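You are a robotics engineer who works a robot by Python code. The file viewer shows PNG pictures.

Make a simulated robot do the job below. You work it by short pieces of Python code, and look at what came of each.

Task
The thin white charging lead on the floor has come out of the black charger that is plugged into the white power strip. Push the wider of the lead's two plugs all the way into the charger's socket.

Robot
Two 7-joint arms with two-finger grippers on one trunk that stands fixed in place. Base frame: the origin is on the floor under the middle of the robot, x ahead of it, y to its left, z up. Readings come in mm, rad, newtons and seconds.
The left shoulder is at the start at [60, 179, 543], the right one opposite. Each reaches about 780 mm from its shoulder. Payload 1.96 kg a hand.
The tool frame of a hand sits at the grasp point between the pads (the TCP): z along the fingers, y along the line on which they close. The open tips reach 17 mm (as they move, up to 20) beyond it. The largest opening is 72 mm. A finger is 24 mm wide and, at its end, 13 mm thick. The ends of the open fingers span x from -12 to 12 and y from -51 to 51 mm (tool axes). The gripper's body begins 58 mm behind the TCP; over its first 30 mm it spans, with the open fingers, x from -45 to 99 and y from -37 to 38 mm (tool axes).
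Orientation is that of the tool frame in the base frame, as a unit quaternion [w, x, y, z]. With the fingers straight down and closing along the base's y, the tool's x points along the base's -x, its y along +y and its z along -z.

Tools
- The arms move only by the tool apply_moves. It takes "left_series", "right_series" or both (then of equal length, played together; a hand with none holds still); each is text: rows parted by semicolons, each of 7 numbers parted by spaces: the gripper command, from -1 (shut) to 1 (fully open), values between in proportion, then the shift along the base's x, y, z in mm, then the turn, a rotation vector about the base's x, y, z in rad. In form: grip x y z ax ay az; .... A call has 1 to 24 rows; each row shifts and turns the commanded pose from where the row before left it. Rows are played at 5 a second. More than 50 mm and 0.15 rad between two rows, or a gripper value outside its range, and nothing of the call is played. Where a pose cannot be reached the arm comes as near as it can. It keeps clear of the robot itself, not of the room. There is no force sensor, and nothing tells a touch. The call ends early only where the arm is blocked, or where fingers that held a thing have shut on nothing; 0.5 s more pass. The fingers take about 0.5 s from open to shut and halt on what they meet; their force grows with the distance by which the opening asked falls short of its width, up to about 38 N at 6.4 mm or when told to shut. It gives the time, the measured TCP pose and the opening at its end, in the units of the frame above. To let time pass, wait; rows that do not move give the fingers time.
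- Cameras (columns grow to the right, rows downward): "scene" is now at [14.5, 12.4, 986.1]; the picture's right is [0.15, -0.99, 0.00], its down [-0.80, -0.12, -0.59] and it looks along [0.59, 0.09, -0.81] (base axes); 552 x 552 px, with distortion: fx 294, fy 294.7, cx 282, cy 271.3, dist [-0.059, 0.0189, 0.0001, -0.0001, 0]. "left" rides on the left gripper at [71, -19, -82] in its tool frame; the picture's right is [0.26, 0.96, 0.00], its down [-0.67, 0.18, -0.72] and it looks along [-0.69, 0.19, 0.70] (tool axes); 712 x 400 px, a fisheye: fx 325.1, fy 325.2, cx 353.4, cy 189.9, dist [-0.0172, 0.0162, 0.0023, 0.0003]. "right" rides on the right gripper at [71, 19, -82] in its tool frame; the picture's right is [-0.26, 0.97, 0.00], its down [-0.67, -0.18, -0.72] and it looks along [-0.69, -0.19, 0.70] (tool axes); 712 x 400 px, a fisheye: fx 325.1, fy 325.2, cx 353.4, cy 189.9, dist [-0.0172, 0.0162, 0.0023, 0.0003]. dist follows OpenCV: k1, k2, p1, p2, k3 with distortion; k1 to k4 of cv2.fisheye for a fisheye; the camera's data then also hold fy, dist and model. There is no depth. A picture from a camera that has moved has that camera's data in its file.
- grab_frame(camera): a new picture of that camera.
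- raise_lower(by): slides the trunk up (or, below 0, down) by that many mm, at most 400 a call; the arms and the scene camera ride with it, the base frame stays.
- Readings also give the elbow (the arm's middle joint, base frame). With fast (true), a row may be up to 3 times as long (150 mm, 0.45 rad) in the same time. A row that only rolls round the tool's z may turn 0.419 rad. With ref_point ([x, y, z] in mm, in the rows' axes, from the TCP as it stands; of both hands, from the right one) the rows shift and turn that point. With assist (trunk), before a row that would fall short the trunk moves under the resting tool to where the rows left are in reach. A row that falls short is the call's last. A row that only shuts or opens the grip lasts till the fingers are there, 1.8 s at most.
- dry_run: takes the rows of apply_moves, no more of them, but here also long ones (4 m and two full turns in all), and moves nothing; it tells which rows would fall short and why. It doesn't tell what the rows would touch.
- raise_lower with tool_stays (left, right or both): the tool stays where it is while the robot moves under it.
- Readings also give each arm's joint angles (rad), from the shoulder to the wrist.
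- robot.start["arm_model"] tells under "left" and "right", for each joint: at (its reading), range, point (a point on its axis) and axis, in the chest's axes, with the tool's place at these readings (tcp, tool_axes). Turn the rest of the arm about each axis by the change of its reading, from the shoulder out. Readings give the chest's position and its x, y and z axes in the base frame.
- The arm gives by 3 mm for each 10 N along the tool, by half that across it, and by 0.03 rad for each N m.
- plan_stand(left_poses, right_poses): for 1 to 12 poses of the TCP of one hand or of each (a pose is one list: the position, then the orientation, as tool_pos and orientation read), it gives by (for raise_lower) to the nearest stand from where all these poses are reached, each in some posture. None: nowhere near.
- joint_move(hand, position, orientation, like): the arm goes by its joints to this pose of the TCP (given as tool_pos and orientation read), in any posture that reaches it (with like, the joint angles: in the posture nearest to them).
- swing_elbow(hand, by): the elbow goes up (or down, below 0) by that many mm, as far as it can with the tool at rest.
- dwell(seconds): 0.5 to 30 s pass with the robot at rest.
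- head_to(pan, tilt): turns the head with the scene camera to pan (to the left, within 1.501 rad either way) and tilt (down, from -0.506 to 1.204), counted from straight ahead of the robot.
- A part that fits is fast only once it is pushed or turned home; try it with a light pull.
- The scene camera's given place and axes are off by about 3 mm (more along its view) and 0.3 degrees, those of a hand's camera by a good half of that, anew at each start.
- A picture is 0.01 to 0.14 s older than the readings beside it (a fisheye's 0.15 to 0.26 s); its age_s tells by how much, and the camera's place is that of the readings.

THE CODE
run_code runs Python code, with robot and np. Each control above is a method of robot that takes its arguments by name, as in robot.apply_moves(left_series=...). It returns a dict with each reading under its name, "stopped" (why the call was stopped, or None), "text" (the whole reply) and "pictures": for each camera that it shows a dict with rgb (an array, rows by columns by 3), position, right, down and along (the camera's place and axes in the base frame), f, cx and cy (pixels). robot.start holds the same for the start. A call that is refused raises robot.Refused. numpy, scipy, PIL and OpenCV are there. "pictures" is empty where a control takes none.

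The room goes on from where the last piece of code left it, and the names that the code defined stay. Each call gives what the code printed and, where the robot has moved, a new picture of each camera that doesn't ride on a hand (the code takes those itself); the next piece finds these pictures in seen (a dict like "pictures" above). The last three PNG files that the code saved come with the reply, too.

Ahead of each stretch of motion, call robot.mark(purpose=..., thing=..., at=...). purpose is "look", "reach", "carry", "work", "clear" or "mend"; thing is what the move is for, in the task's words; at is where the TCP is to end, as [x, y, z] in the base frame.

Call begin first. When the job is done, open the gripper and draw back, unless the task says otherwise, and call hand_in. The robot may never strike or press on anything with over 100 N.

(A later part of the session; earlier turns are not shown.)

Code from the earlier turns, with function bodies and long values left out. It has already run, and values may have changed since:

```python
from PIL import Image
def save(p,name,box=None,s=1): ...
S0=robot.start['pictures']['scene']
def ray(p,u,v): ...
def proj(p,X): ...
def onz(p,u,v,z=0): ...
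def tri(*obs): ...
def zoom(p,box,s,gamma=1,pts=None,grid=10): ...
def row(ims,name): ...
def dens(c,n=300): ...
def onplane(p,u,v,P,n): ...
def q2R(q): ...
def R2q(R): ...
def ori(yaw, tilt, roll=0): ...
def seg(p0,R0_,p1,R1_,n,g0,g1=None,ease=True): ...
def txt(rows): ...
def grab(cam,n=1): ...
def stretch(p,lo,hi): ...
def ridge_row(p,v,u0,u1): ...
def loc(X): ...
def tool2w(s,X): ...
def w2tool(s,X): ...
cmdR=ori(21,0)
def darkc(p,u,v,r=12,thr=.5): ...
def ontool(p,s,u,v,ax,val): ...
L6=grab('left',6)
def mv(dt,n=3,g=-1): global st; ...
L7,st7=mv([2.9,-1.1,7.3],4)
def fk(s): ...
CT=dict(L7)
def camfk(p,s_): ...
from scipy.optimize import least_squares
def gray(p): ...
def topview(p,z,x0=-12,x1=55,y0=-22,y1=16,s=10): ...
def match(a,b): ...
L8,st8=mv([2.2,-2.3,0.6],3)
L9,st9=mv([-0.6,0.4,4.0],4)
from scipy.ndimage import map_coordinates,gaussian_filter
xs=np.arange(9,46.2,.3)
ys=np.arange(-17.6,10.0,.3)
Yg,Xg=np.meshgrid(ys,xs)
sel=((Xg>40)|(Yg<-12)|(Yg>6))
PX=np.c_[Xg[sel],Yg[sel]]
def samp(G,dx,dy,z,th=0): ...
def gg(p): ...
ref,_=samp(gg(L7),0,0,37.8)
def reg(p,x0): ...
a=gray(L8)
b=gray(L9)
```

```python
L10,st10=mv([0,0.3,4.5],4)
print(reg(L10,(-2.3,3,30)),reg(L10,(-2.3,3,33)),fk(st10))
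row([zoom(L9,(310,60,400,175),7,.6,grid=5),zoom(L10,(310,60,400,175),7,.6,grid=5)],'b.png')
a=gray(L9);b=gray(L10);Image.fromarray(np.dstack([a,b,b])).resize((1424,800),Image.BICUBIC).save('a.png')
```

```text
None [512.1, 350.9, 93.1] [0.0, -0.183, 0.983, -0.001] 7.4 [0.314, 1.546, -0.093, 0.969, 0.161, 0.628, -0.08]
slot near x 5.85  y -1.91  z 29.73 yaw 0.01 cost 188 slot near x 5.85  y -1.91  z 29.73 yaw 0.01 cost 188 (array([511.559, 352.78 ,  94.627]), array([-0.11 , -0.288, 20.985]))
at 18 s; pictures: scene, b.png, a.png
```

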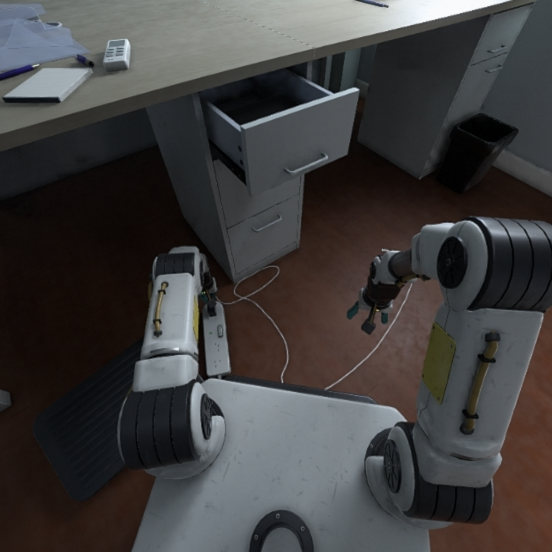

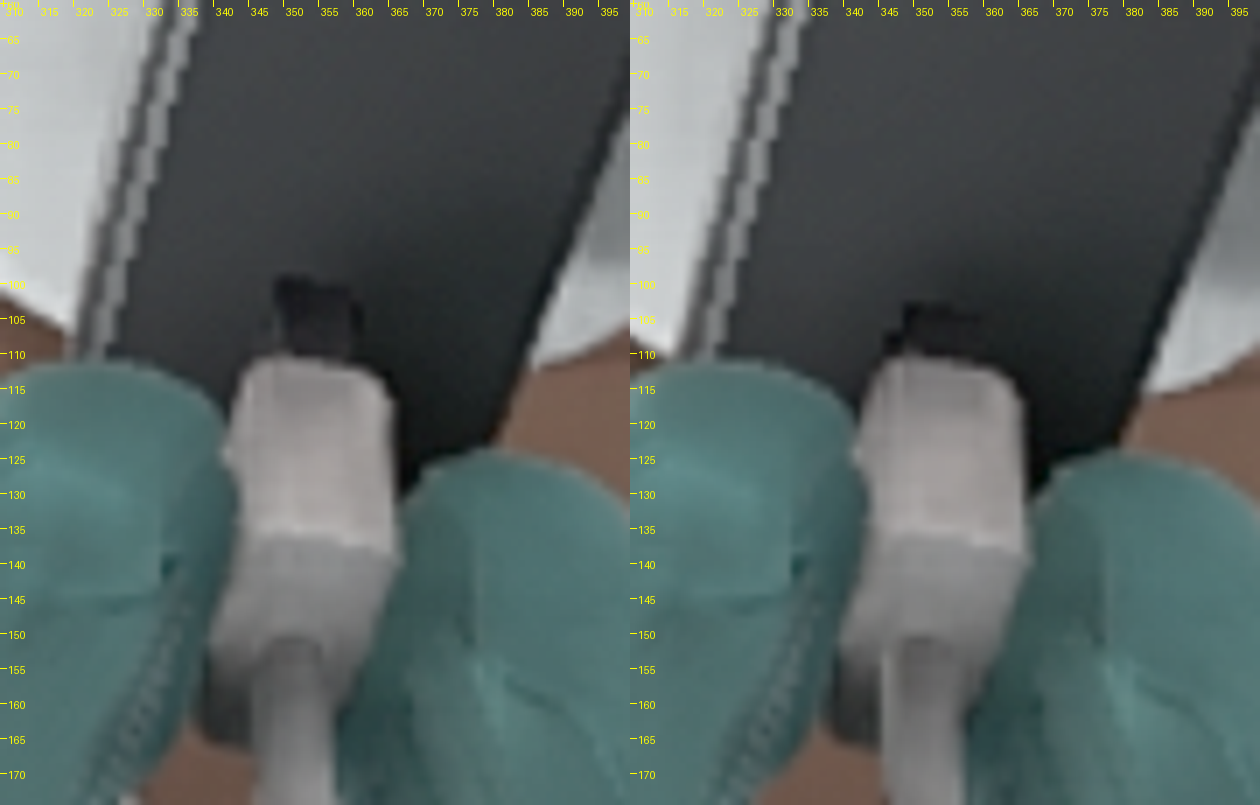

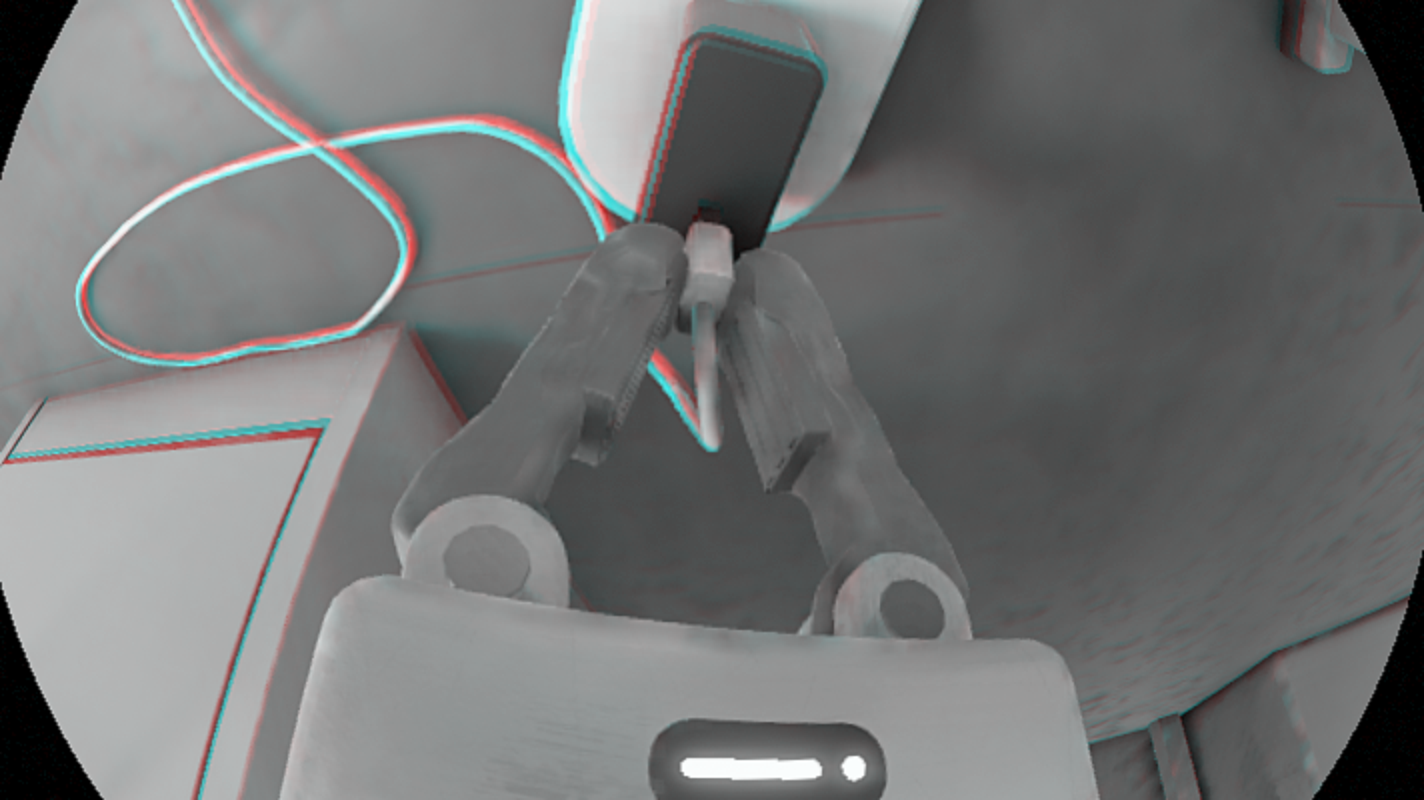

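```python
L11,st11=mv([-0.4,-0.5,7.0],6)
print(reg(L11,(-2.5,2.5,24)),reg(L11,(-2.3,2.5,28)),fk(st11))
row([zoom(L10,(310,60,400,175),7,.6,grid=5),zoom(L11,(310,60,400,175),7,.6,grid=5)],'b.png')
a=gray(L10);b=gray(L11);Image.fromarray(np.dstack([a,b,b])).resize((1424,800),Image.BICUBIC).save('a.png')
```

```text
None [512.9, 352.2, 85.9] [0.0, -0.183, 0.983, -0.001] 7.4 [0.316, 1.581, -0.093, 0.923, 0.161, 0.639, -0.077]
slot near x 6.84  y -1.13  z 22.08 yaw 0.04 cost 274 slot near x 4.18  y -0.65  z 32.00 yaw 0.09 cost 591 (array([512.956, 353.018,  87.708]), array([-0.192, -0.292, 21.025]))
at 19 s; pictures: scene, b.png, a.png
```

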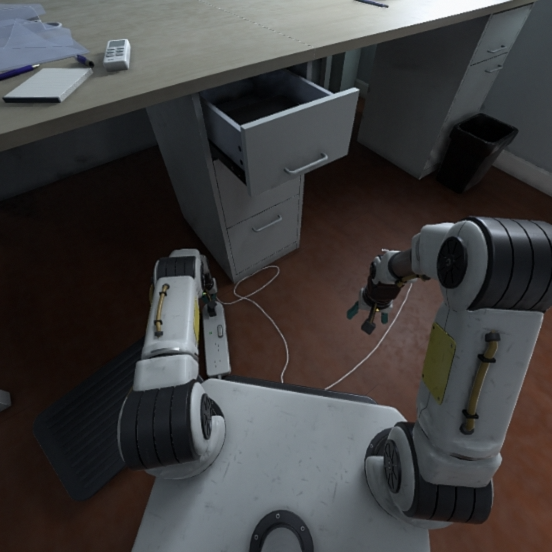

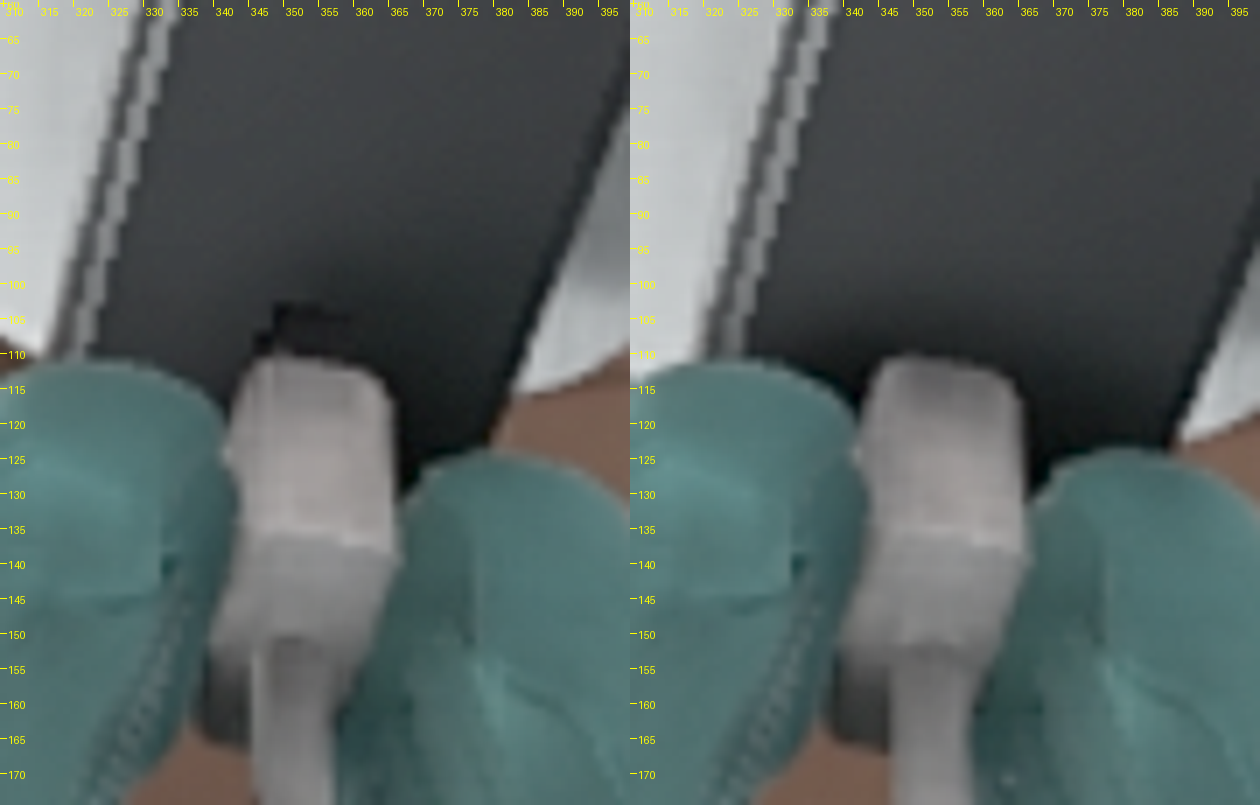

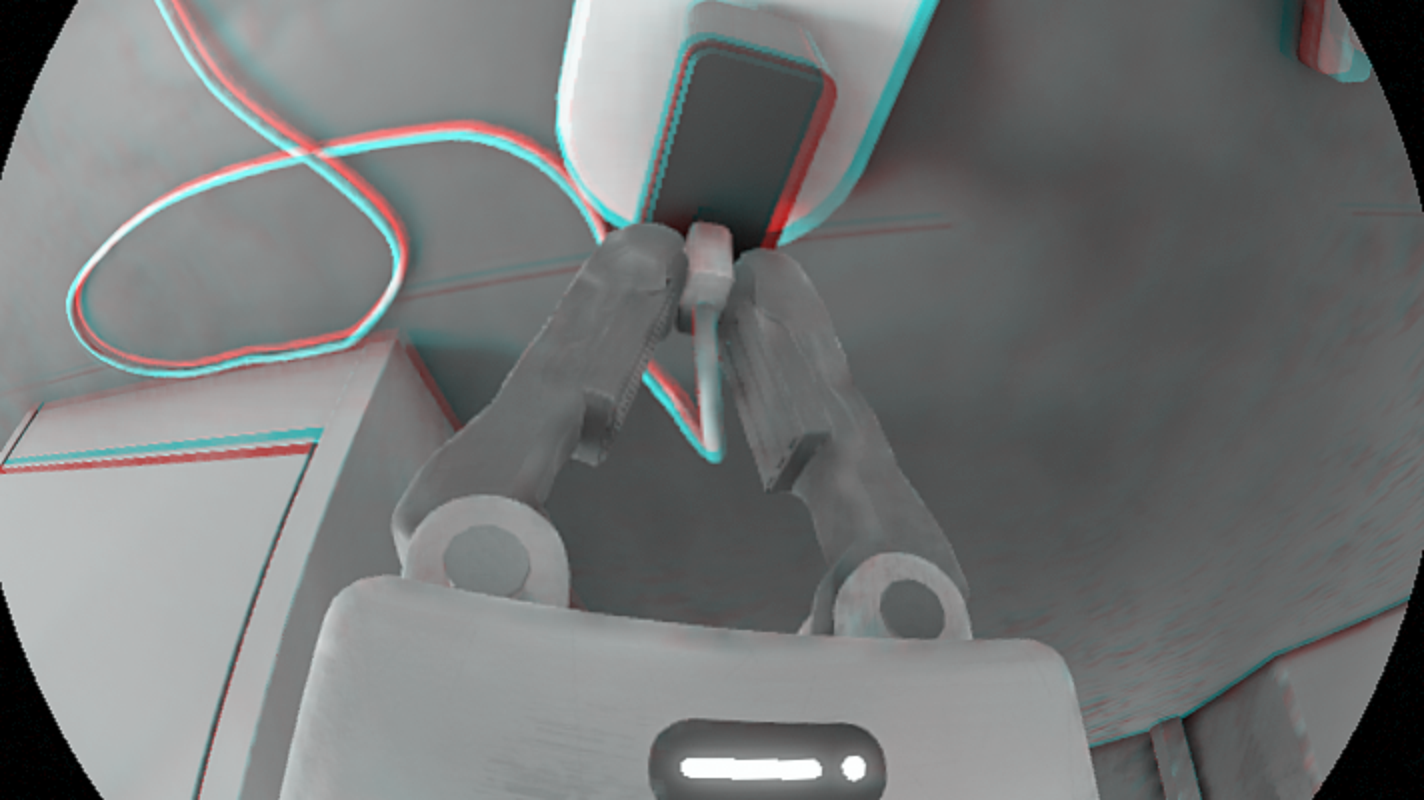

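```python
robot.mark(purpose='work',thing="press the wider plug home in the charger's socket",at=[512.5,352,83])
L12,st12=mv([0,0,4.0],4)
print(reg(L12,(-2.1,2.6,21)),reg(L12,(-2.1,2.6,19)),fk(st12))
row([zoom(L11,(310,60,400,175),7,.6,grid=5),zoom(L12,(310,60,400,175),7,.6,grid=5)],'b.png')
a=gray(L11);b=gray(L12);Image.fromarray(np.dstack([a,b,b])).resize((1424,800),Image.BICUBIC).save('a.png')
```

```text
None [514.3, 351.7, 85.7] [0.001, -0.182, 0.983, 0.002] 7.4 [0.312, 1.587, -0.096, 0.913, 0.159, 0.642, -0.072]
slot near x 8.24  y -1.39  z 22.19 yaw 0.01 cost 227 slot near x 6.29  y -1.44  z 22.28 yaw 0.14 cost 590 (array([514.048, 352.815,  87.873]), array([ 0.03 , -0.311, 20.934]))
at 20 s; pictures: scene, b.png, a.png
```

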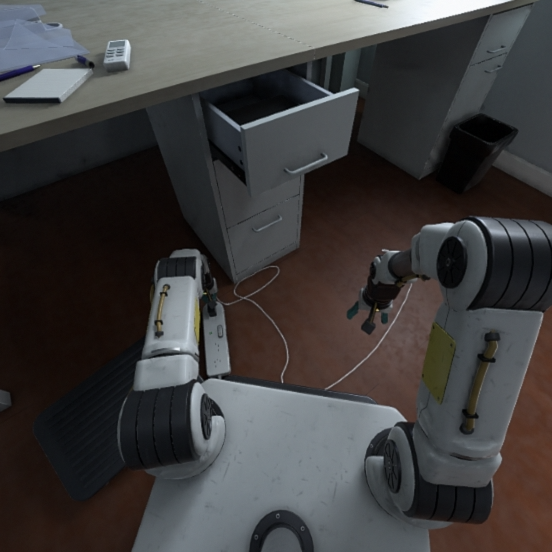

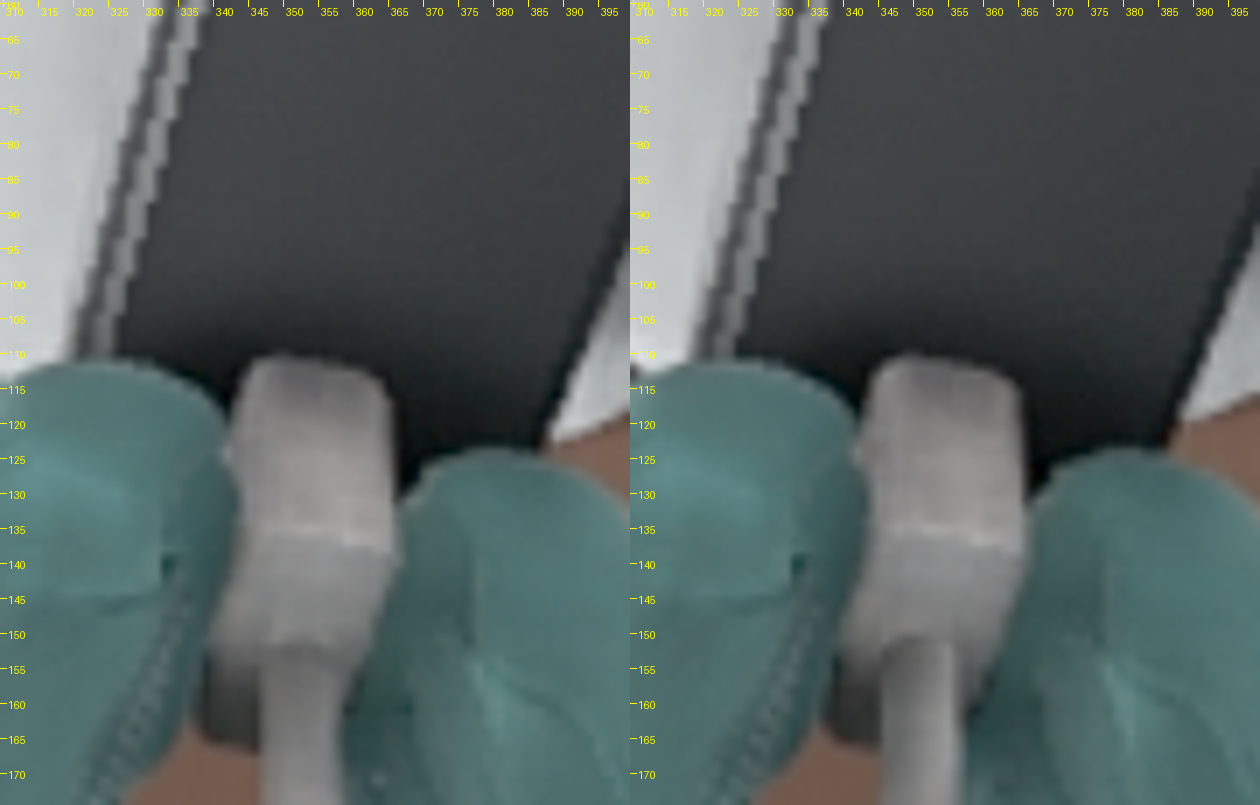

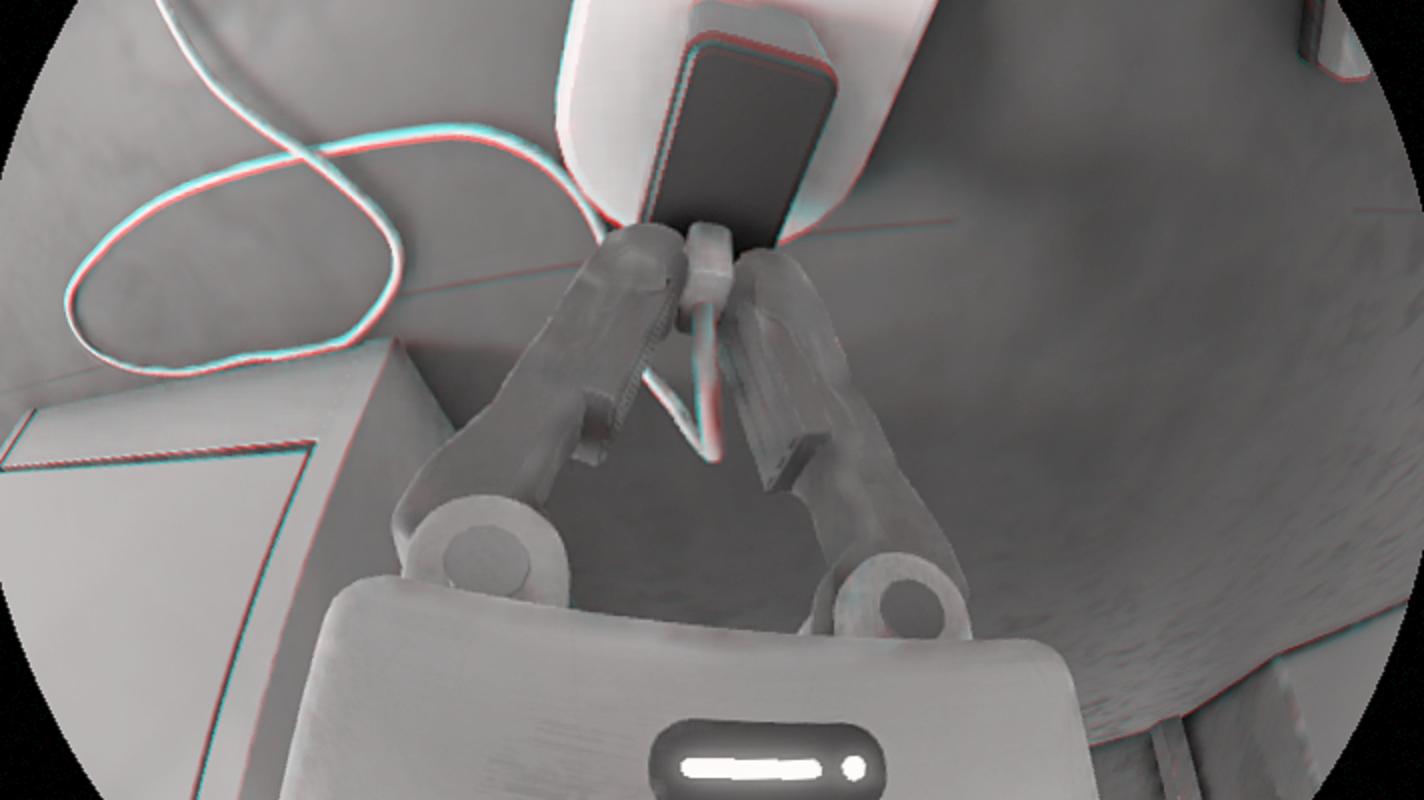

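```python
robot.mark(purpose='work',thing="light pull on the wider plug, to check that it holds",at=[513,352,87.5])
L13,st13=mv([0,0,-7.0],5)
def reg2(p,z0):
    rs=[reg(p,(dx,dy,z)) for dx in (-2.5,-1.5,-.5) for dy in (2.5,) for z in (z0,z0+2)]
    return min(rs,key=lambda s:float(s.split()[-1]))
print(reg2(L13,22),fk(st13))
row([zoom(L12,(310,60,400,175),7,.6,grid=5),zoom(L13,(310,60,400,175),7,.6,grid=5)],'b.png')
a=gray(L12);b=gray(L13);Image.fromarray(np.dstack([a,b,b])).resize((1424,800),Image.BICUBIC).save('a.png')
```

```text
None [511.8, 351.2, 87.6] [0.001, -0.182, 0.983, 0.001] 7.4 [0.314, 1.569, -0.094, 0.942, 0.161, 0.628, -0.075]
slot near x 8.27  y -1.42  z 22.15 yaw 0.08 cost 240 (array([512.523, 353.129,  89.075]), array([-0.024, -0.502, 21.127]))
at 21 s; pictures: scene, b.png, a.png
```

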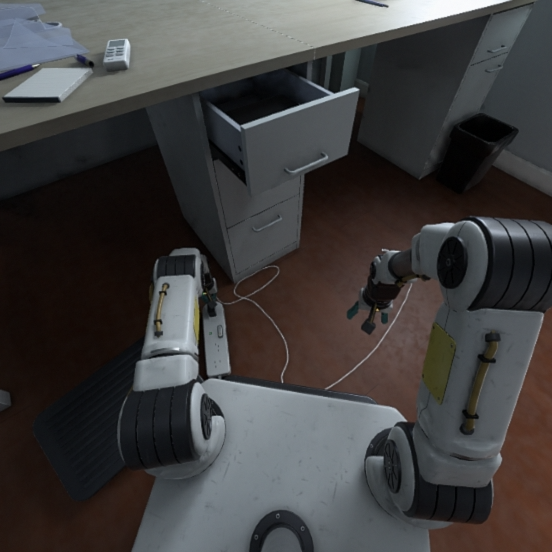

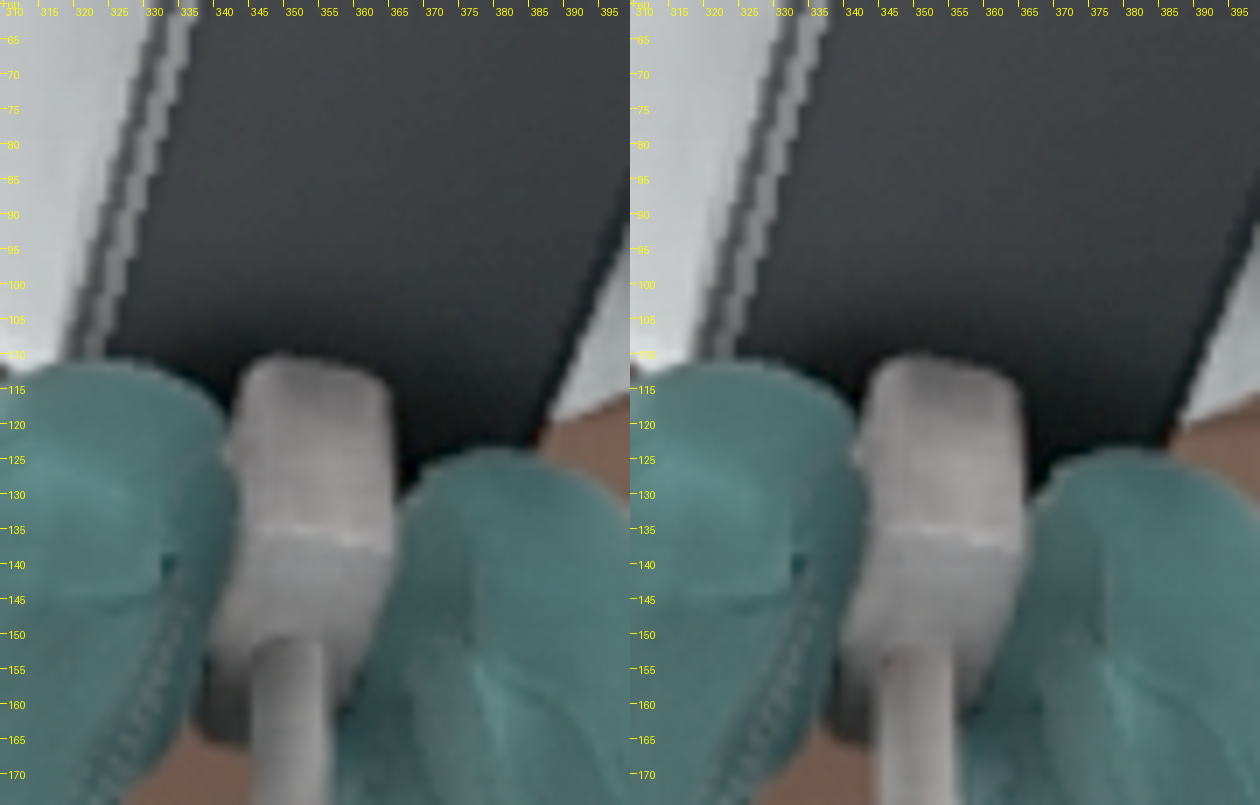

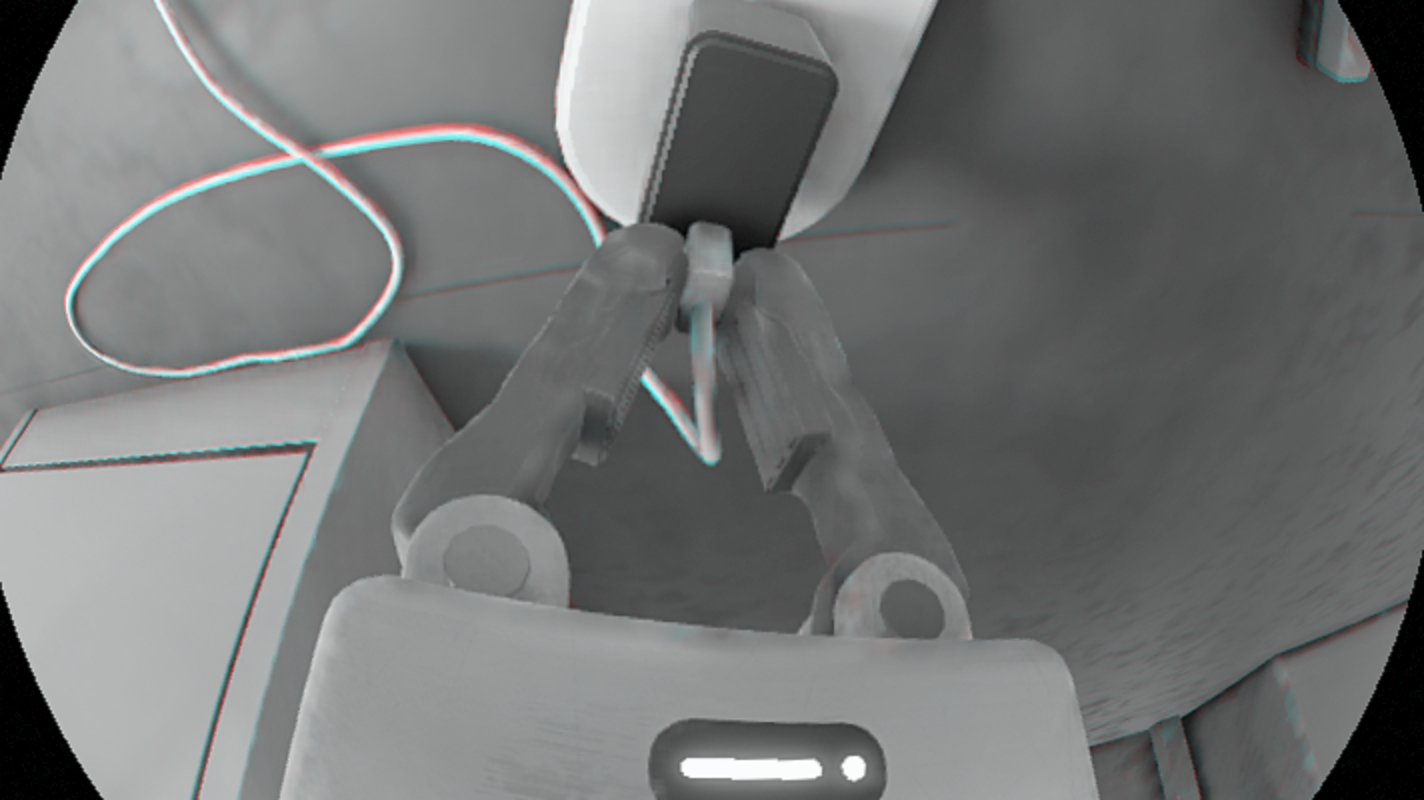

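```python
L14,st14=mv([0,0,-2.5],3)
print(reg2(L14,22),fk(st14))
row([zoom(L13,(310,60,400,175),7,.6,grid=5),zoom(L14,(310,60,400,175),7,.6,grid=5)],'b.png')
a=gray(L13);b=gray(L14);Image.fromarray(np.dstack([a,b,b])).resize((1424,800),Image.BICUBIC).save('a.png')
```

```text
None [512.6, 350.4, 90.7] [0.003, -0.182, 0.983, -0.001] 7.4 [0.312, 1.553, -0.093, 0.963, 0.161, 0.623, -0.077]
slot near x 8.20  y -1.41  z 22.33 yaw 0.23 cost 227 (array([512.252, 352.039,  92.433]), array([-0.044, -0.507, 21.01 ]))
at 22 s; pictures: scene, b.png, a.png
```

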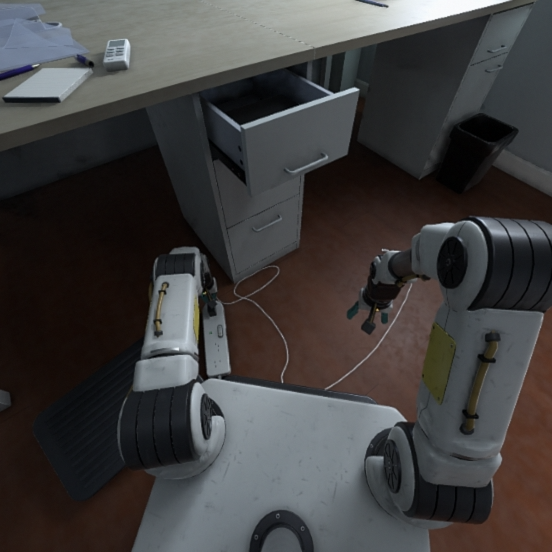

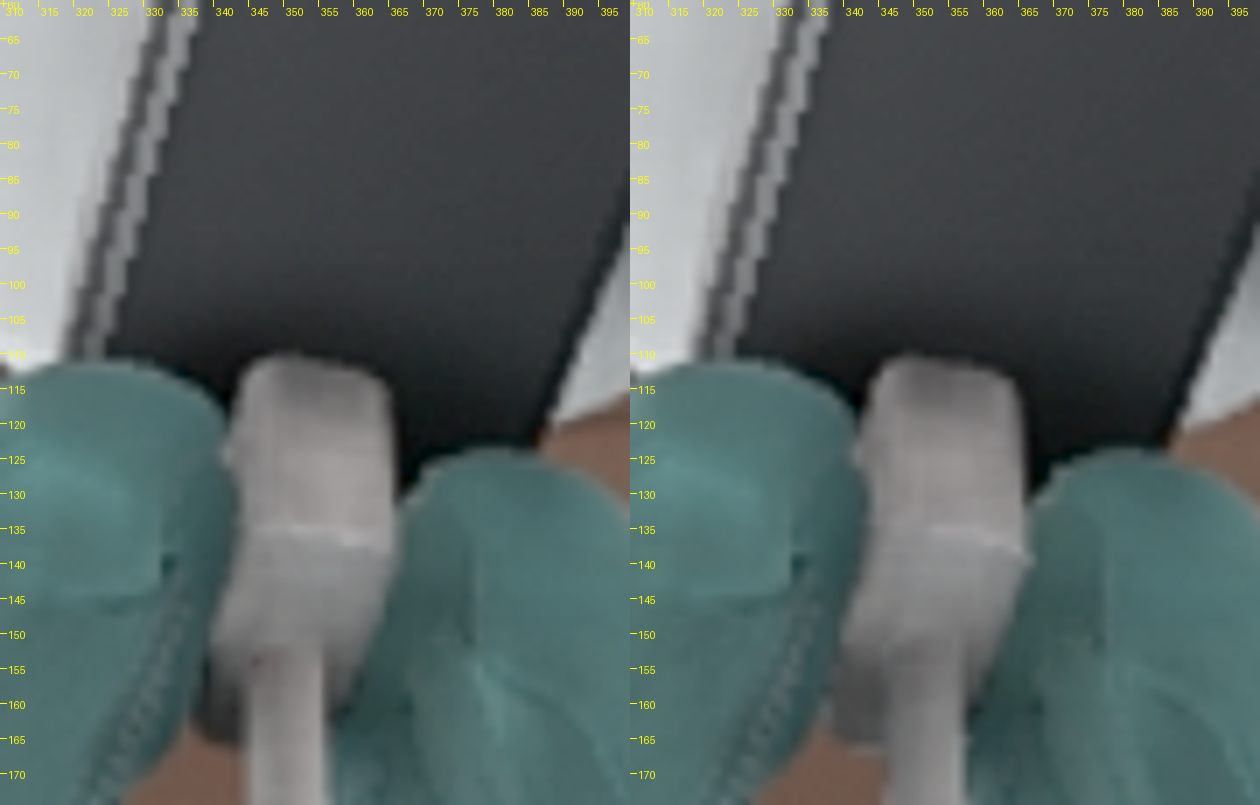

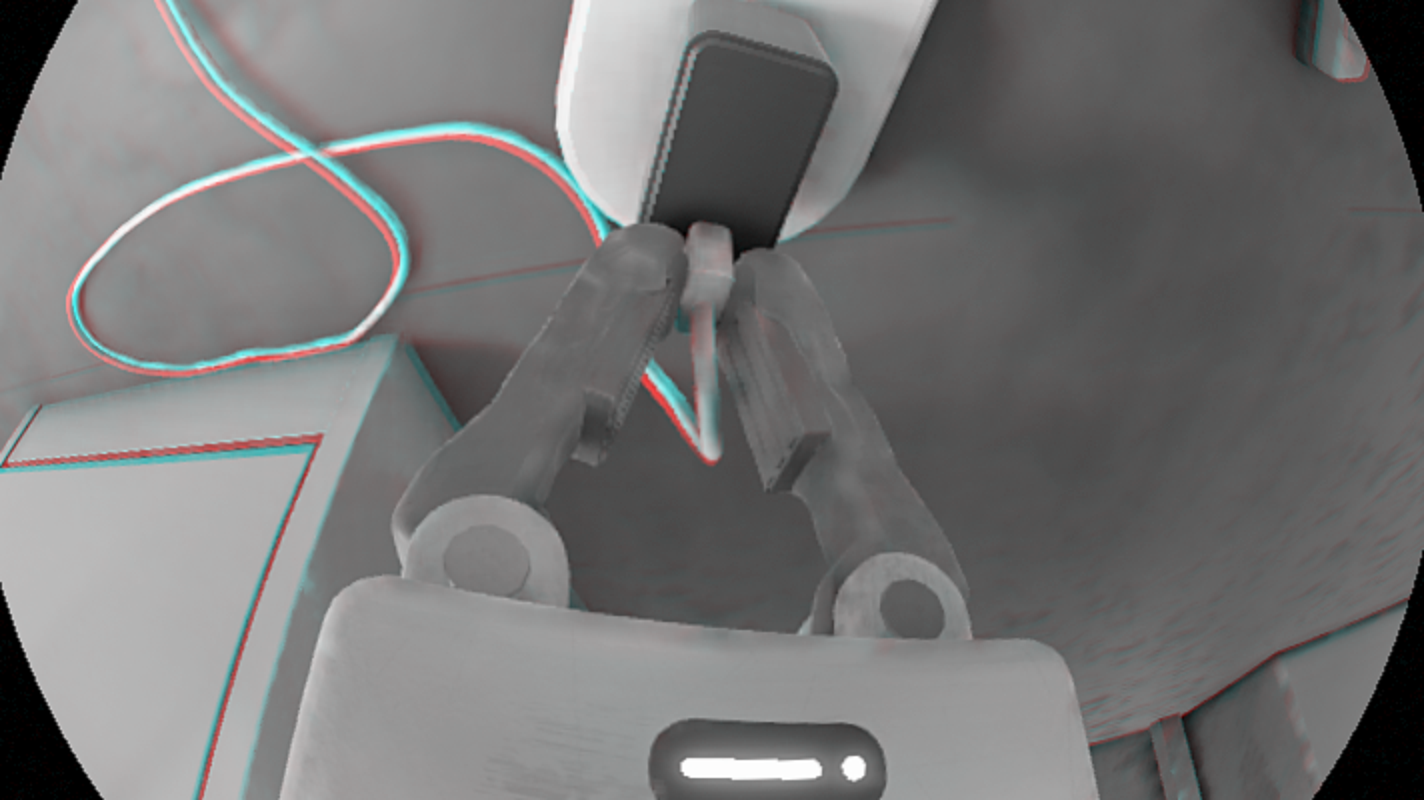

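```python
robot.mark(purpose='work',thing="ease off the pull on the wider plug",at=[513,352,85.5])
st=robot.apply_moves(left_series=txt(seg([0,0,0],cmdR,[0,0,-6.5],cmdR,4,-1)));print(st['left_tool_pos'],st['stopped'])
d=cmdR.apply([65,0,-110])
robot.mark(purpose='clear',thing="the wider plug, now in the charger's socket",at=(np.array(st['left_tool_pos'])+d).round().tolist())
rl=[np.r_[-0.2,np.zeros(6)]]+seg([0,0,0],cmdR,d,cmdR,8,-0.2)
for r_,g_ in zip(rl[-4:],(0.1,0.4,0.7,1)): r_[0]=g_
st=robot.apply_moves(left_series=txt(rl));print(st['text'])
L15=grab('left',4)
u,v=proj(L15,[505,349,65])[0].astype(int)
row([zoom(L15,(u-50,v-50,u+50,v+50),9,.7)],'a.png');save(L15,'l.png',s=2)
```

```text
[512.7, 351.8, 85.0] None
time: 26.0
left_tool_pos: [451.1, 327.5, 193.7]
left_orientation: [0.001, -0.182, 0.983, 0.0]
left_width: 71.3
left_joint angles: [0.298, 1.04, -0.08, 1.651, 0.157, 0.454, -0.113]
left_elbow: [293.7, 256.1, 649.2]
right_tool_pos: [400.4, -150.4, 319.1]
right_orientation: [-0.001, 0.0, 1.0, -0.002]
right_width: 71.8
right_joint angles: [-0.07, 0.489, 0.016, 2.143, -0.016, 0.51, 0.098]
right_elbow: [215.1, -169.0, 764.6]
left joints allow a turn about the tool's z of: [3.665, -3.84]
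trunk travel left (down, up): [-88.0, 902.0]
chest position: [0.8, 1.5, 542.2]
chest axes: [[1.0, 0.0, -0.0021], [0.0, 1.0, -0.0006], [0.0021, 0.0006, 1.0]]
head pan, tilt: [0.15, 0.934]
at 26 s; pictures: scene, a.png, l.png
```

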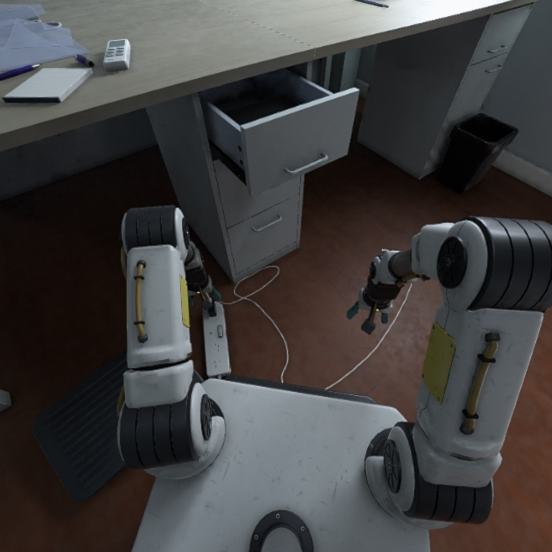

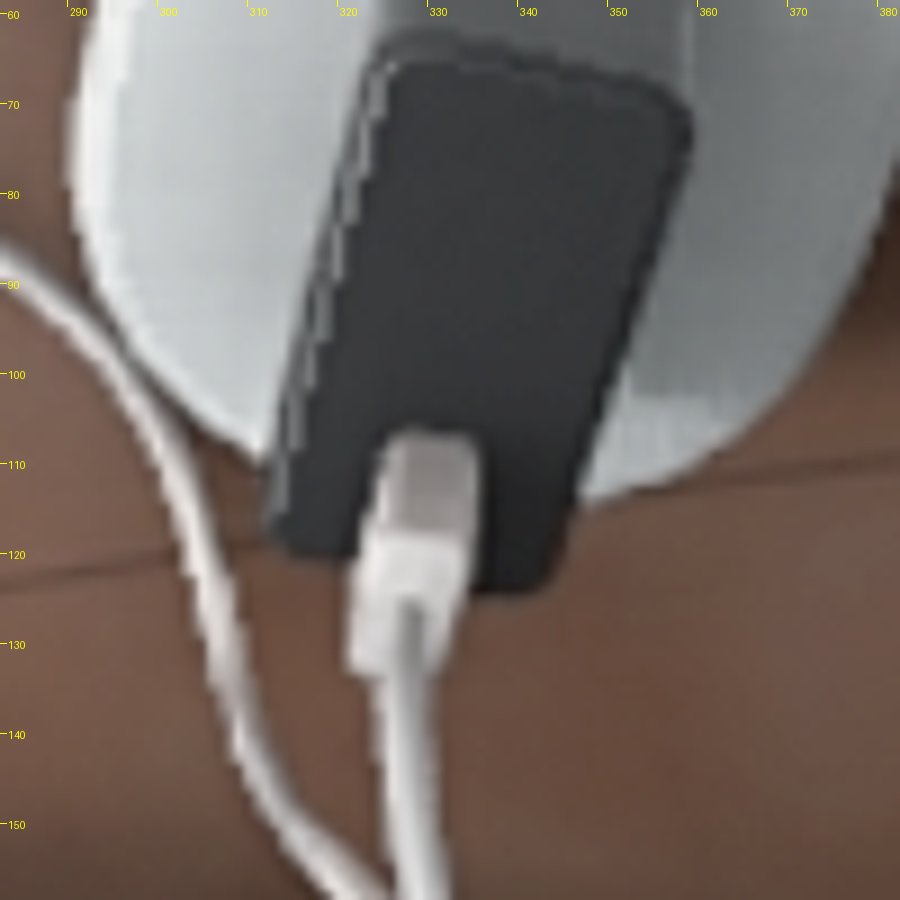

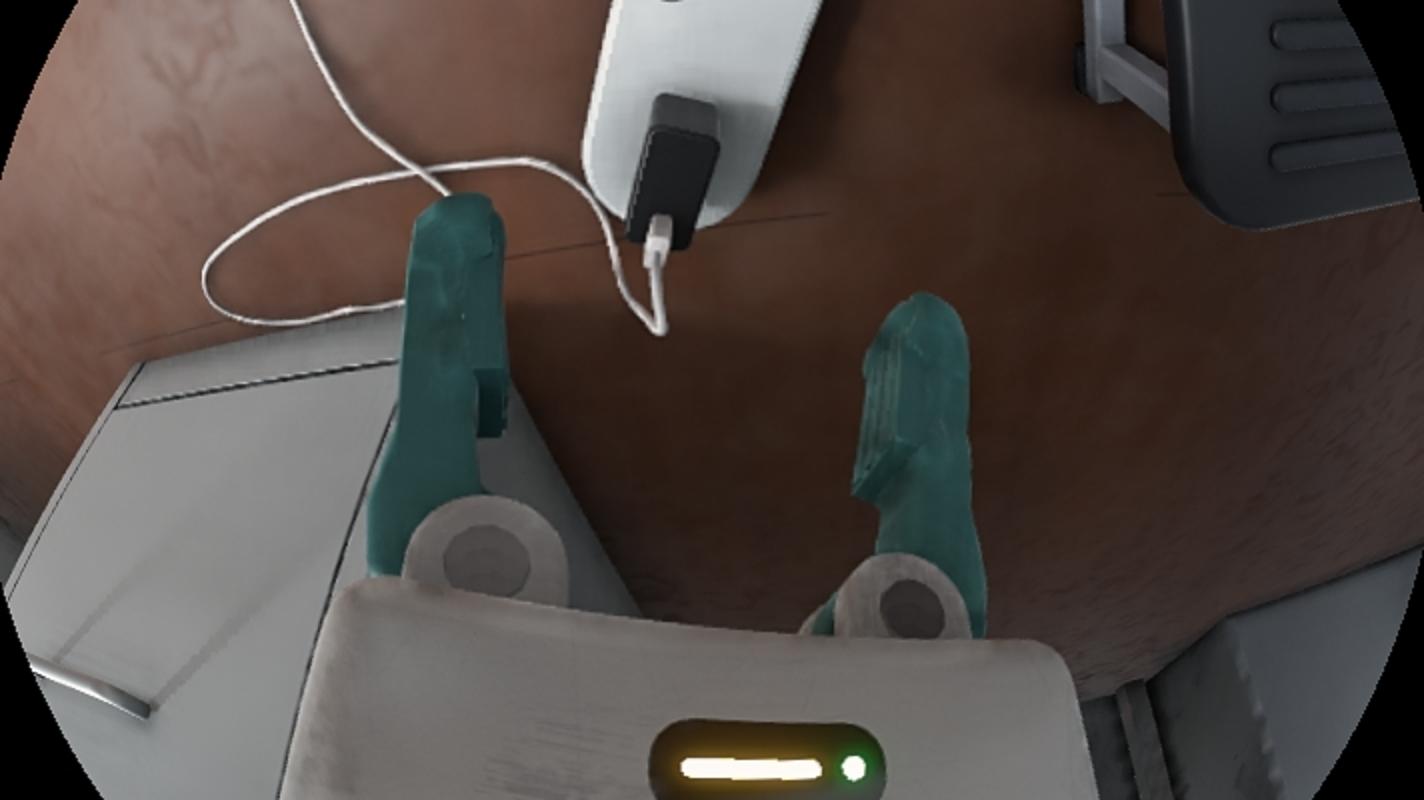

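```python
Se=grab('scene',3);L16=grab('left',2)
row([zoom(S0,(190,255,300,390),5,.7),zoom(Se,(190,255,300,390),5,.7),zoom(L16,(290,40,380,175),5,.7)],'a.png')
```

```text
at 26 s; pictures: a.png
```

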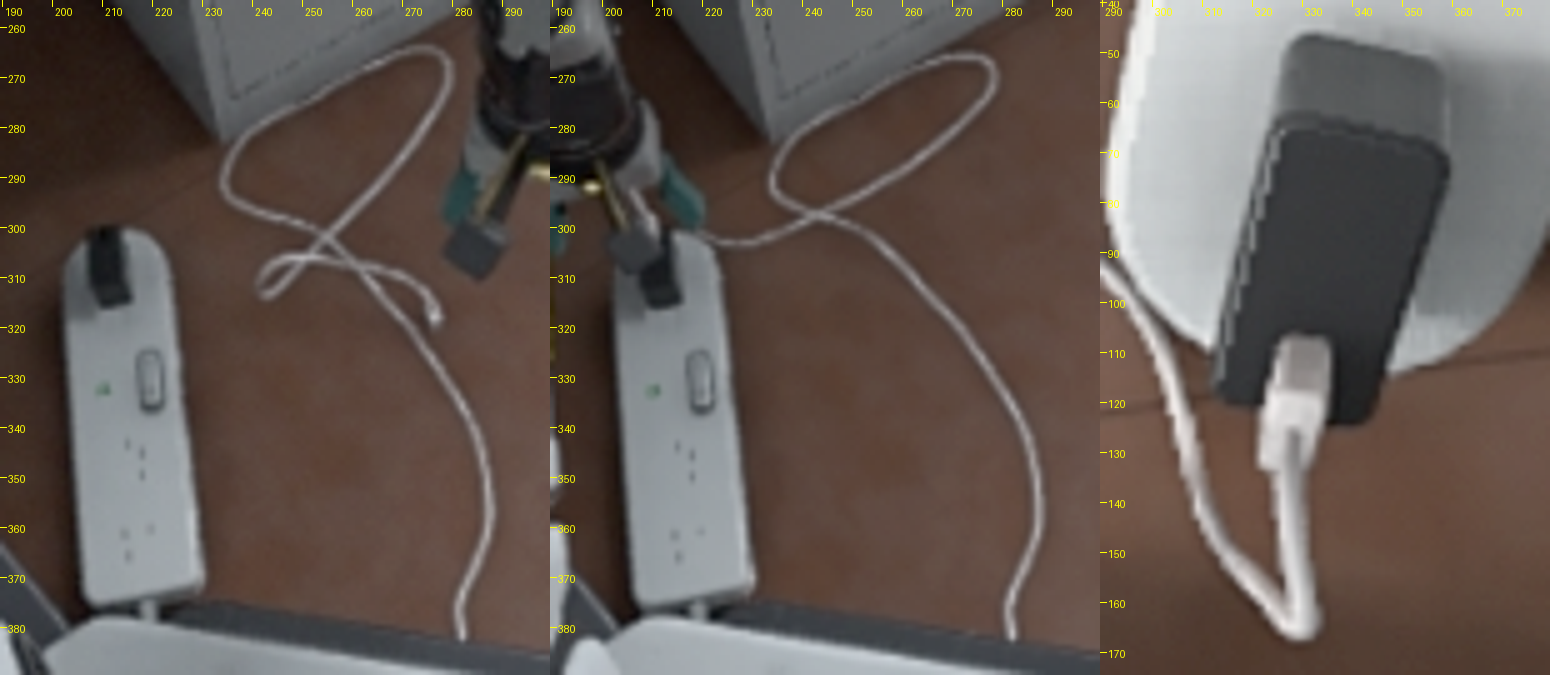

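Request:
hand_in()

```text
Handed in.
```

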